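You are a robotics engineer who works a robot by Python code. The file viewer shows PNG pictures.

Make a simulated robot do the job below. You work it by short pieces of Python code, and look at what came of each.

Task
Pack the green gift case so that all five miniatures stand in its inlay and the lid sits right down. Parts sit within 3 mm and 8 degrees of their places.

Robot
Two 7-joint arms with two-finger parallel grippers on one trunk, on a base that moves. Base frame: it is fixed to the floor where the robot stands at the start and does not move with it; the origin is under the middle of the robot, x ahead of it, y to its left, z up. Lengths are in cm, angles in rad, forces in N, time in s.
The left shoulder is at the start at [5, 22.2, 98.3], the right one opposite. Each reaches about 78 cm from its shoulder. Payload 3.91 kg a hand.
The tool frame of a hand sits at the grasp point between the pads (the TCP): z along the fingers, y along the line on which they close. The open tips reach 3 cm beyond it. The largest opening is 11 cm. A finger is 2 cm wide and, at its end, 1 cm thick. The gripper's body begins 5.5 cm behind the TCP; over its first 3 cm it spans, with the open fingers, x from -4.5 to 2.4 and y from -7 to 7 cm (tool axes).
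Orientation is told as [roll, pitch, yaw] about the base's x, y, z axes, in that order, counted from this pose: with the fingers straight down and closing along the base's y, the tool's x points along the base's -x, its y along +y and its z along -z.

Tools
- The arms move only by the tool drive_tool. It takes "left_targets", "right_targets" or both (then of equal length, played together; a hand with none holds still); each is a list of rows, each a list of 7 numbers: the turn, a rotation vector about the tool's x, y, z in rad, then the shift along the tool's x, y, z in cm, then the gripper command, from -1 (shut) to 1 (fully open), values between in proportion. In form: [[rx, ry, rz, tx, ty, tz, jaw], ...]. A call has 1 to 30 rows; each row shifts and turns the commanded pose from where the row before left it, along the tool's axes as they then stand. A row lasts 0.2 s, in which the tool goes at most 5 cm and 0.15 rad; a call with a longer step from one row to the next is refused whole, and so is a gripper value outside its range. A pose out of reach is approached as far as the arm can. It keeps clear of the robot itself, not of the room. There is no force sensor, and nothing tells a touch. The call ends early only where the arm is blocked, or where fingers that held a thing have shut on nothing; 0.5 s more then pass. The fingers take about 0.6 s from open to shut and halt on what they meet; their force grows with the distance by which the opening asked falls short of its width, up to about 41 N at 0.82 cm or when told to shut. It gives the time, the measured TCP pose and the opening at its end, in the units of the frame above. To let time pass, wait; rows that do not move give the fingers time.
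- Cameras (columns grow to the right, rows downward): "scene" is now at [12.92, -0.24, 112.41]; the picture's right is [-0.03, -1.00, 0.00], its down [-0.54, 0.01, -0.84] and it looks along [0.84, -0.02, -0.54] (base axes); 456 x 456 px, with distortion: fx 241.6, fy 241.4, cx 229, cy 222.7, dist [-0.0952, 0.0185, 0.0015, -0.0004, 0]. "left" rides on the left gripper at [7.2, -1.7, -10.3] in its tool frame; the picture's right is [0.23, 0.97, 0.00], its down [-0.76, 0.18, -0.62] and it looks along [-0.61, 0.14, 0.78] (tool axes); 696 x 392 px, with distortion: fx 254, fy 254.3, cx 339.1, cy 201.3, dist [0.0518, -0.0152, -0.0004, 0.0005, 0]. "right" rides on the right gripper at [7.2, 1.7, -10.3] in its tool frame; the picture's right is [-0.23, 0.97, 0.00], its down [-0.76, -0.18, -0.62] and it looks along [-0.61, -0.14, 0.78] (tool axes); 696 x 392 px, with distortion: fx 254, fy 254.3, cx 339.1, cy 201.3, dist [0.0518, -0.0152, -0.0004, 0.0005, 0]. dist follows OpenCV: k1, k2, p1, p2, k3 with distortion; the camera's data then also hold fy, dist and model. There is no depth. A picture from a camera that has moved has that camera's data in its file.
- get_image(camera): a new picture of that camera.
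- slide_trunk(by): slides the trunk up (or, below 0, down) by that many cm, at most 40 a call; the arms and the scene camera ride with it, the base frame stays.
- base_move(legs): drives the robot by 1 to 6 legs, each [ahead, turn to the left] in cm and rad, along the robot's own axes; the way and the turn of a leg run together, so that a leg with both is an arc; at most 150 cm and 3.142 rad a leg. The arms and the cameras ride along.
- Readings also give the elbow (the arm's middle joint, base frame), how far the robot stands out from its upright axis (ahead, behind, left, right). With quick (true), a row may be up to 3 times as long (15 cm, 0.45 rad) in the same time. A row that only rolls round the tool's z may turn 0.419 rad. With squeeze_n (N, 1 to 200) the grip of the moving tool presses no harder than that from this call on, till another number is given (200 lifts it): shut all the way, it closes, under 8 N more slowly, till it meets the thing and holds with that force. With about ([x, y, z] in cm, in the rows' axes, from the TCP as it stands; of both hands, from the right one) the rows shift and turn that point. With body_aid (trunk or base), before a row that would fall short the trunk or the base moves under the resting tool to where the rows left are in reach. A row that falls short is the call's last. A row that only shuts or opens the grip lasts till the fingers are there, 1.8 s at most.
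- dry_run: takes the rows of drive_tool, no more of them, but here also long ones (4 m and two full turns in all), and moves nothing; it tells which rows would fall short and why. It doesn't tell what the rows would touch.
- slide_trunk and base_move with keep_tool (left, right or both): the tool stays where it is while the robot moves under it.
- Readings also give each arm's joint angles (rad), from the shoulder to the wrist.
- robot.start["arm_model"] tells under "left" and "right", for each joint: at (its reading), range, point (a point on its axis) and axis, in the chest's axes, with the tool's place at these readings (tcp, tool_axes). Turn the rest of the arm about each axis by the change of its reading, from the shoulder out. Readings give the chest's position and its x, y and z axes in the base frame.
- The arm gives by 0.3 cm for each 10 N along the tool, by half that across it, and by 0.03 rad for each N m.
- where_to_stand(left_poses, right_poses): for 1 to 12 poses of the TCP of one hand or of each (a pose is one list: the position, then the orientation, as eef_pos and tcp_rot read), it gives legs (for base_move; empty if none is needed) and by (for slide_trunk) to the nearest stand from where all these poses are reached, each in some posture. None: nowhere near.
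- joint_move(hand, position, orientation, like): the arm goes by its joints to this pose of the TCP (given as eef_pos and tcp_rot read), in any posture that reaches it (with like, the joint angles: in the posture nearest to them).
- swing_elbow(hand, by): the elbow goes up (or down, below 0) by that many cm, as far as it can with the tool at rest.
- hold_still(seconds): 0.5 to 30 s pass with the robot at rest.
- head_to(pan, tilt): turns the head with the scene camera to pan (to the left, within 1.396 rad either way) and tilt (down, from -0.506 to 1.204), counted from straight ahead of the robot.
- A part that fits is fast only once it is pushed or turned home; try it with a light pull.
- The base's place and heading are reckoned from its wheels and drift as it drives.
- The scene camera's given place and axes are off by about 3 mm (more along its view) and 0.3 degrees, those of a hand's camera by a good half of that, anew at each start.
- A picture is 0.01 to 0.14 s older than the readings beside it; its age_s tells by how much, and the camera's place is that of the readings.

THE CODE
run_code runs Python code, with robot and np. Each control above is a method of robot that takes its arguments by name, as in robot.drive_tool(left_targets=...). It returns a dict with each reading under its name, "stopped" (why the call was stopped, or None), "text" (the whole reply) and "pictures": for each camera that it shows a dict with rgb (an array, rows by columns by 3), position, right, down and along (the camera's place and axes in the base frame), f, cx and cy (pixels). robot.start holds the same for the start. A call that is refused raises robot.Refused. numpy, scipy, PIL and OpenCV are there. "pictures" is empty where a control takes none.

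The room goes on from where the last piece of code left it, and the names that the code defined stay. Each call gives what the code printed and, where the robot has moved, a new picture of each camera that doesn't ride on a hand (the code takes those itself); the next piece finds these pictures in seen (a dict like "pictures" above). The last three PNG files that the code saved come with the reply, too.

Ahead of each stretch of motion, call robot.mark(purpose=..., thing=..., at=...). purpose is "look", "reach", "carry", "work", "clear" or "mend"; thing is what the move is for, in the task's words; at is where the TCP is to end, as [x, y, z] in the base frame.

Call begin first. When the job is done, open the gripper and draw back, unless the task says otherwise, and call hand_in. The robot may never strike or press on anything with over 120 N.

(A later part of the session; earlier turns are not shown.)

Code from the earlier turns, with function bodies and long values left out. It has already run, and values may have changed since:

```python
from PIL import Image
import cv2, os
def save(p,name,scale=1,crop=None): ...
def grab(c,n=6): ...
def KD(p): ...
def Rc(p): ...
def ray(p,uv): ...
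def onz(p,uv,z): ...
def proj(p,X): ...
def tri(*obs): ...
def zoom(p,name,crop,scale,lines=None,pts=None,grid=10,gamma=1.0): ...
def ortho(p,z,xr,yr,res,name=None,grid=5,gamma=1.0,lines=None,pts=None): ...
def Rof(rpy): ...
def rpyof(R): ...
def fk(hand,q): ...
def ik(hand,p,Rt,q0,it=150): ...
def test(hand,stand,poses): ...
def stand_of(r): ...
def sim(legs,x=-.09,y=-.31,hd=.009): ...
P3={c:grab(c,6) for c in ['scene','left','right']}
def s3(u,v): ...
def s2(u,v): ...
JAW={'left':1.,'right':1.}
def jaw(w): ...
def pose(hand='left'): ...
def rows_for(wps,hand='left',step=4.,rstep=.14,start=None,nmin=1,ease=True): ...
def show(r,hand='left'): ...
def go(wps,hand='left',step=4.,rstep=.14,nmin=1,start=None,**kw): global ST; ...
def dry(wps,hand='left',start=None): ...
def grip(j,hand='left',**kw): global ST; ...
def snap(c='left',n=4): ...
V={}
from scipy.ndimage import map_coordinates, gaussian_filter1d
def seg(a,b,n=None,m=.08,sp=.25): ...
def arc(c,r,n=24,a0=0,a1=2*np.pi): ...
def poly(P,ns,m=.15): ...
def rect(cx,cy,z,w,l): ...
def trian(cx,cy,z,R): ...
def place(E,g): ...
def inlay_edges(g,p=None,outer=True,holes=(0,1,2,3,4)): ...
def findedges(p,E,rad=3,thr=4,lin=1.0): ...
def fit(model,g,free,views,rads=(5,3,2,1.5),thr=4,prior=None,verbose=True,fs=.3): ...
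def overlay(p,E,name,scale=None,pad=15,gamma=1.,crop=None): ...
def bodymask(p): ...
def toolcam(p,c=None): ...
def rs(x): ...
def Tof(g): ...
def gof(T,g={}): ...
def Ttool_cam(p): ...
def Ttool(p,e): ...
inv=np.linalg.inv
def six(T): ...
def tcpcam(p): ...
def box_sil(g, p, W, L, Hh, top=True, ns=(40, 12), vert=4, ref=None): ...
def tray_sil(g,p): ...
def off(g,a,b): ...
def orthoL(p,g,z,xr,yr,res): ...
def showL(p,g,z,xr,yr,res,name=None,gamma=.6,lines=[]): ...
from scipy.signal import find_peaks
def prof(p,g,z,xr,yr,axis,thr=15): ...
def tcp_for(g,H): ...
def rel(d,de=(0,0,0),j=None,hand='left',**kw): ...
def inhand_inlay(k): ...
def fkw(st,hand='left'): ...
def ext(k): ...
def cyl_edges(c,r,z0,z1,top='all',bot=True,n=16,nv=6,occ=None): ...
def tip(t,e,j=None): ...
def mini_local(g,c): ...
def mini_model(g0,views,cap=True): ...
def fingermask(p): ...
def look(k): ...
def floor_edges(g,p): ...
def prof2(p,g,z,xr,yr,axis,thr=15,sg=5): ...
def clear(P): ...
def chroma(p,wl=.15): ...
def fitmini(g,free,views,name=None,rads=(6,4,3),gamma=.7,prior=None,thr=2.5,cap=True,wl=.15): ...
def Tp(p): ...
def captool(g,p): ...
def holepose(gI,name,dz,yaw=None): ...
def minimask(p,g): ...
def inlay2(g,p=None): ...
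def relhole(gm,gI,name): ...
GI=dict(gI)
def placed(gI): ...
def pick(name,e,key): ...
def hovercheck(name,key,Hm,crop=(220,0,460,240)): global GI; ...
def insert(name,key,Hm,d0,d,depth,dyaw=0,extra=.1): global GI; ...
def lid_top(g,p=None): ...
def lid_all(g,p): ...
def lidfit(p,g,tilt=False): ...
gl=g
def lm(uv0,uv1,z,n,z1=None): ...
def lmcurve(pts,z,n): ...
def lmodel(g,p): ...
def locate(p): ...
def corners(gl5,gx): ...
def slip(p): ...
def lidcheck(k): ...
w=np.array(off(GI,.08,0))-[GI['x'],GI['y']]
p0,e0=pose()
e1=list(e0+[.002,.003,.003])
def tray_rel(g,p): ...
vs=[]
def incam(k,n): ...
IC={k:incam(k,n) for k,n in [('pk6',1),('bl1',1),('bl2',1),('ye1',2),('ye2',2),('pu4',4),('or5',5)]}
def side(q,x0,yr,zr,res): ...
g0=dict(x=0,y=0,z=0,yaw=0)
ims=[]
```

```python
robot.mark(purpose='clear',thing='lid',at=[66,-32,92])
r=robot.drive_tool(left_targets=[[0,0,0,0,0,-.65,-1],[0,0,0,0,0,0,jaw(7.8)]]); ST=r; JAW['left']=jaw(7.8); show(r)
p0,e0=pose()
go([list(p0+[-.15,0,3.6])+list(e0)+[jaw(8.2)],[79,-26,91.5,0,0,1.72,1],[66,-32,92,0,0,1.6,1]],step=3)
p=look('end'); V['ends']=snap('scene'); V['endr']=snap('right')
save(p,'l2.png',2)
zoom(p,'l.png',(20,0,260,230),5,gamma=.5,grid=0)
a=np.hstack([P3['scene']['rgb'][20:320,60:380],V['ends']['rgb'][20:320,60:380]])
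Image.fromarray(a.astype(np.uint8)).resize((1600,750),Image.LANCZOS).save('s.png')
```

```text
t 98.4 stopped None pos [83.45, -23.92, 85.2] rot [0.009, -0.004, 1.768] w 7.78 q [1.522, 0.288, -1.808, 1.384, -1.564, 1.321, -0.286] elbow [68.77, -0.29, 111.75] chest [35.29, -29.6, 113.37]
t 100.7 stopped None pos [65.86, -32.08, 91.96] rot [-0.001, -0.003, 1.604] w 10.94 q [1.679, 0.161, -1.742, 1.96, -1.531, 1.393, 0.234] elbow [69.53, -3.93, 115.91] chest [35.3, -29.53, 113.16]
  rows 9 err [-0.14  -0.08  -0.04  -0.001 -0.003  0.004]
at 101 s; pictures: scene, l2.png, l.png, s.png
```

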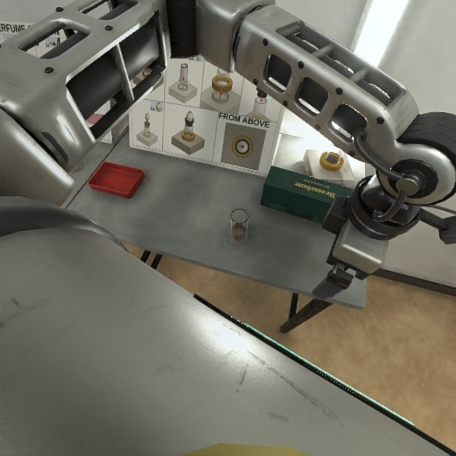

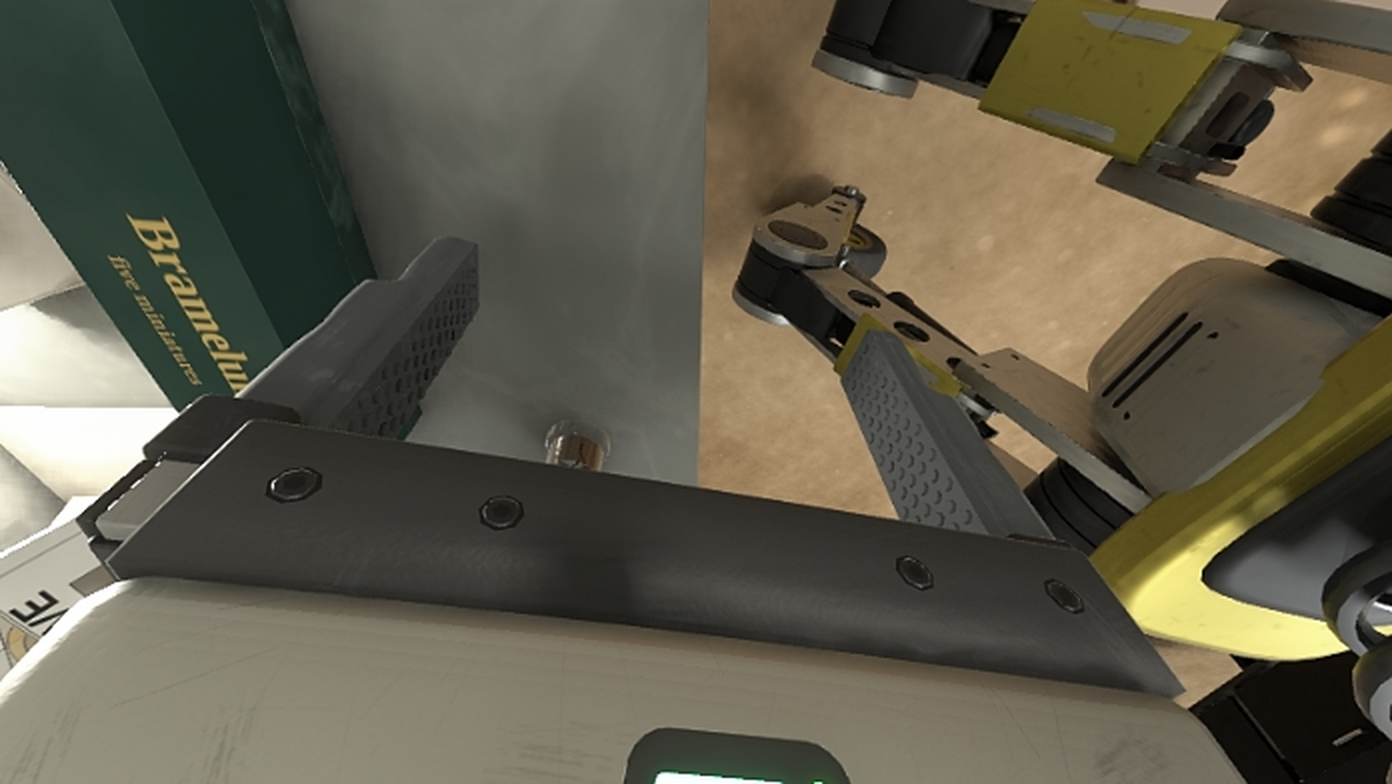

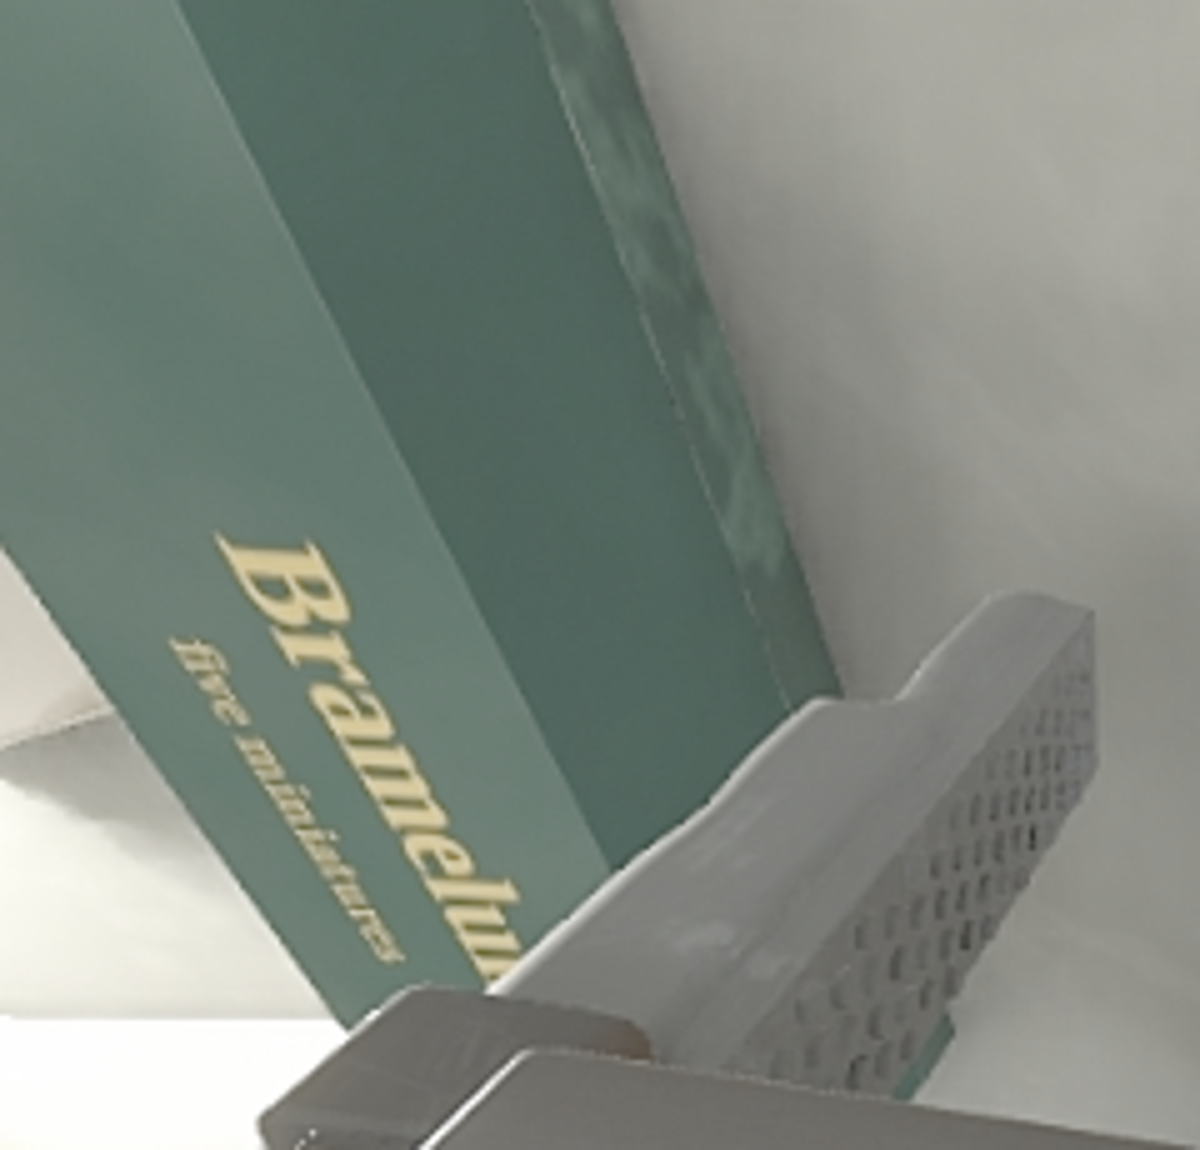

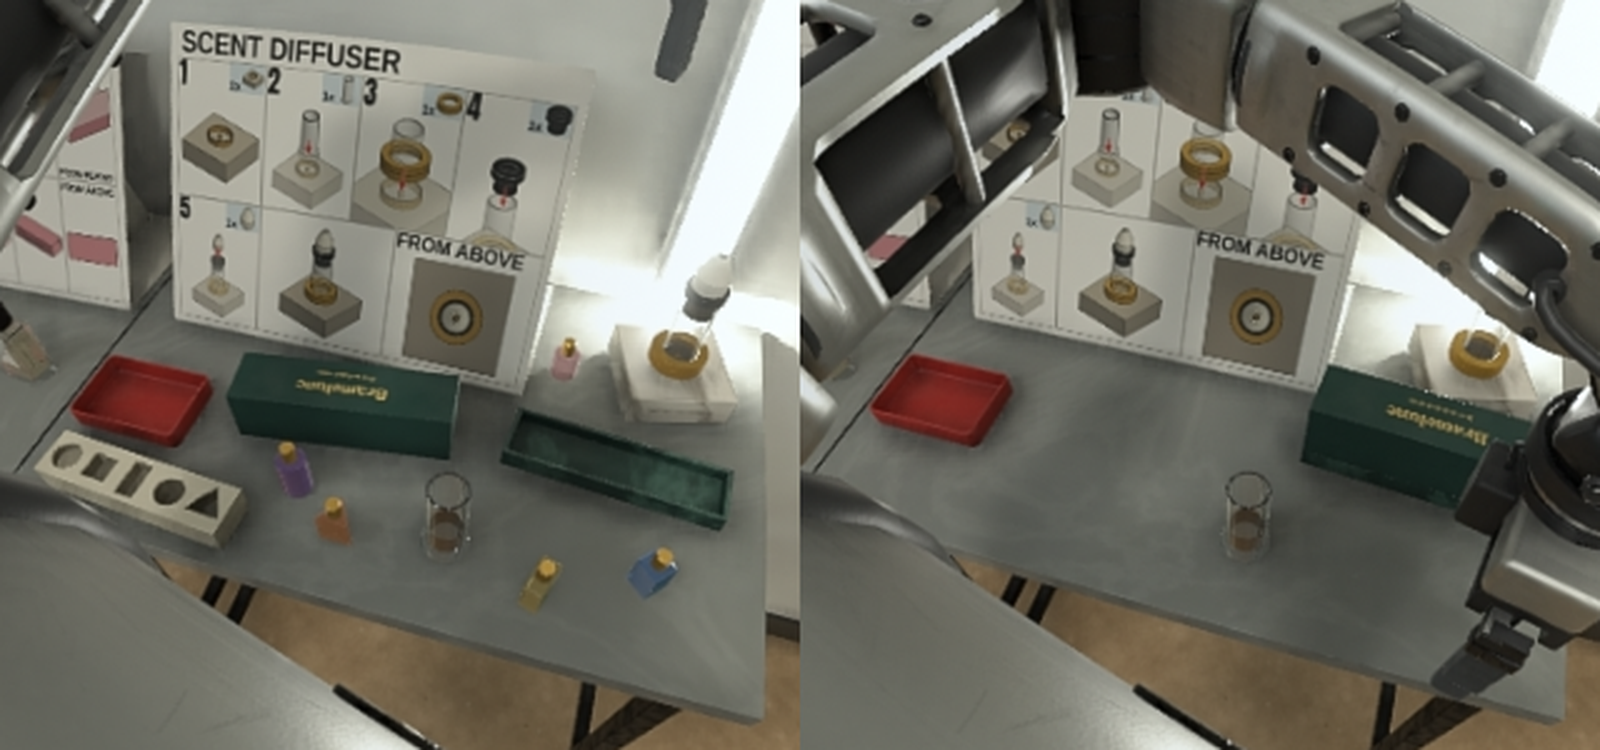

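```python
GL0=dict(gl,x=83.48,y=-23.97,z=84.15,yaw=.195,rx=0,ry=0,H=7.85,W=5.96)
g=fit(lid_all,GL0,['x','z','yaw','H'],[V['end']],rads=(6,4,3,2,1.5),thr=2.5)
g=fit(lid_all,dict(g,H=5.8),['H'],[V['end']],rads=(3,2,1.5),thr=2.5)
a=np.hstack([P3['right']['rgb'][0:200,450:696],V['endr']['rgb'][0:200,450:696]])
Image.fromarray(a.astype(np.uint8)).resize((1476,600),Image.LANCZOS).save('r.png')
```

```text
x=83.370(0.009) z=84.246(0.009) yaw=0.194(0.000) H=7.871(0.007) | n 94 med 0.07 out 0
H=5.796(0.004) | n 93 med 0.08 out 1
at 101 s; pictures: r.png
```

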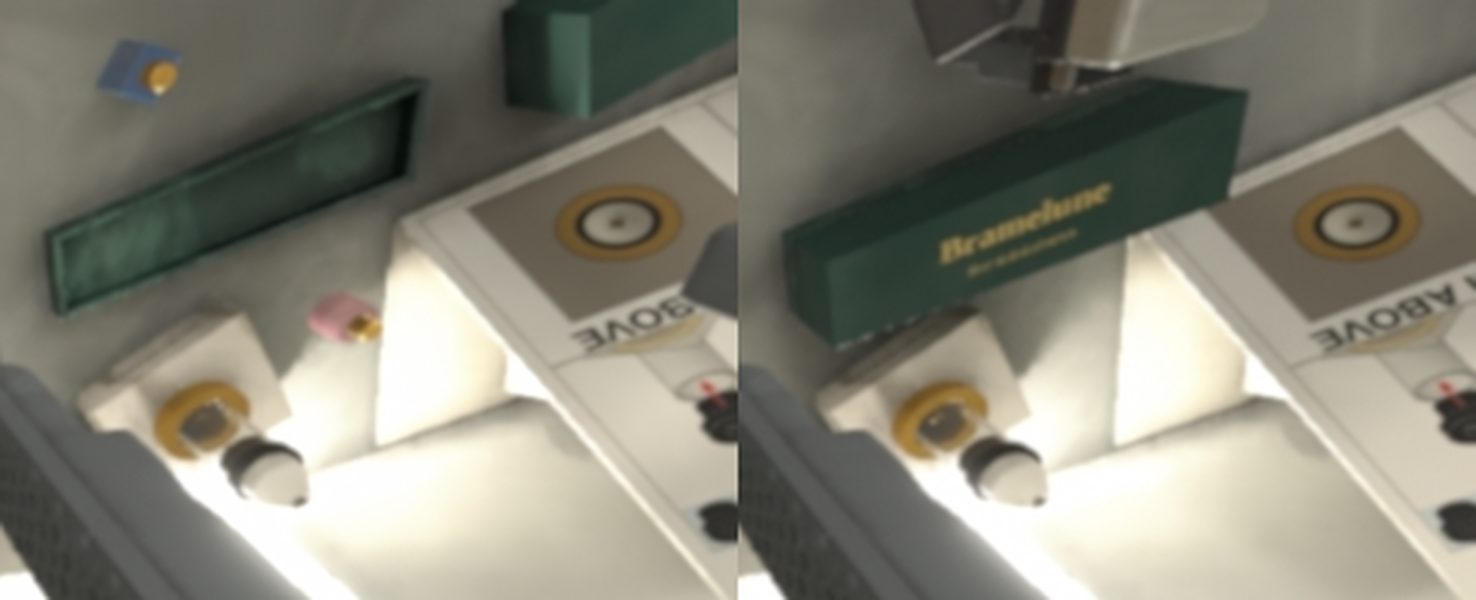

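Request:
hand_in()

```text
Handed in.
```

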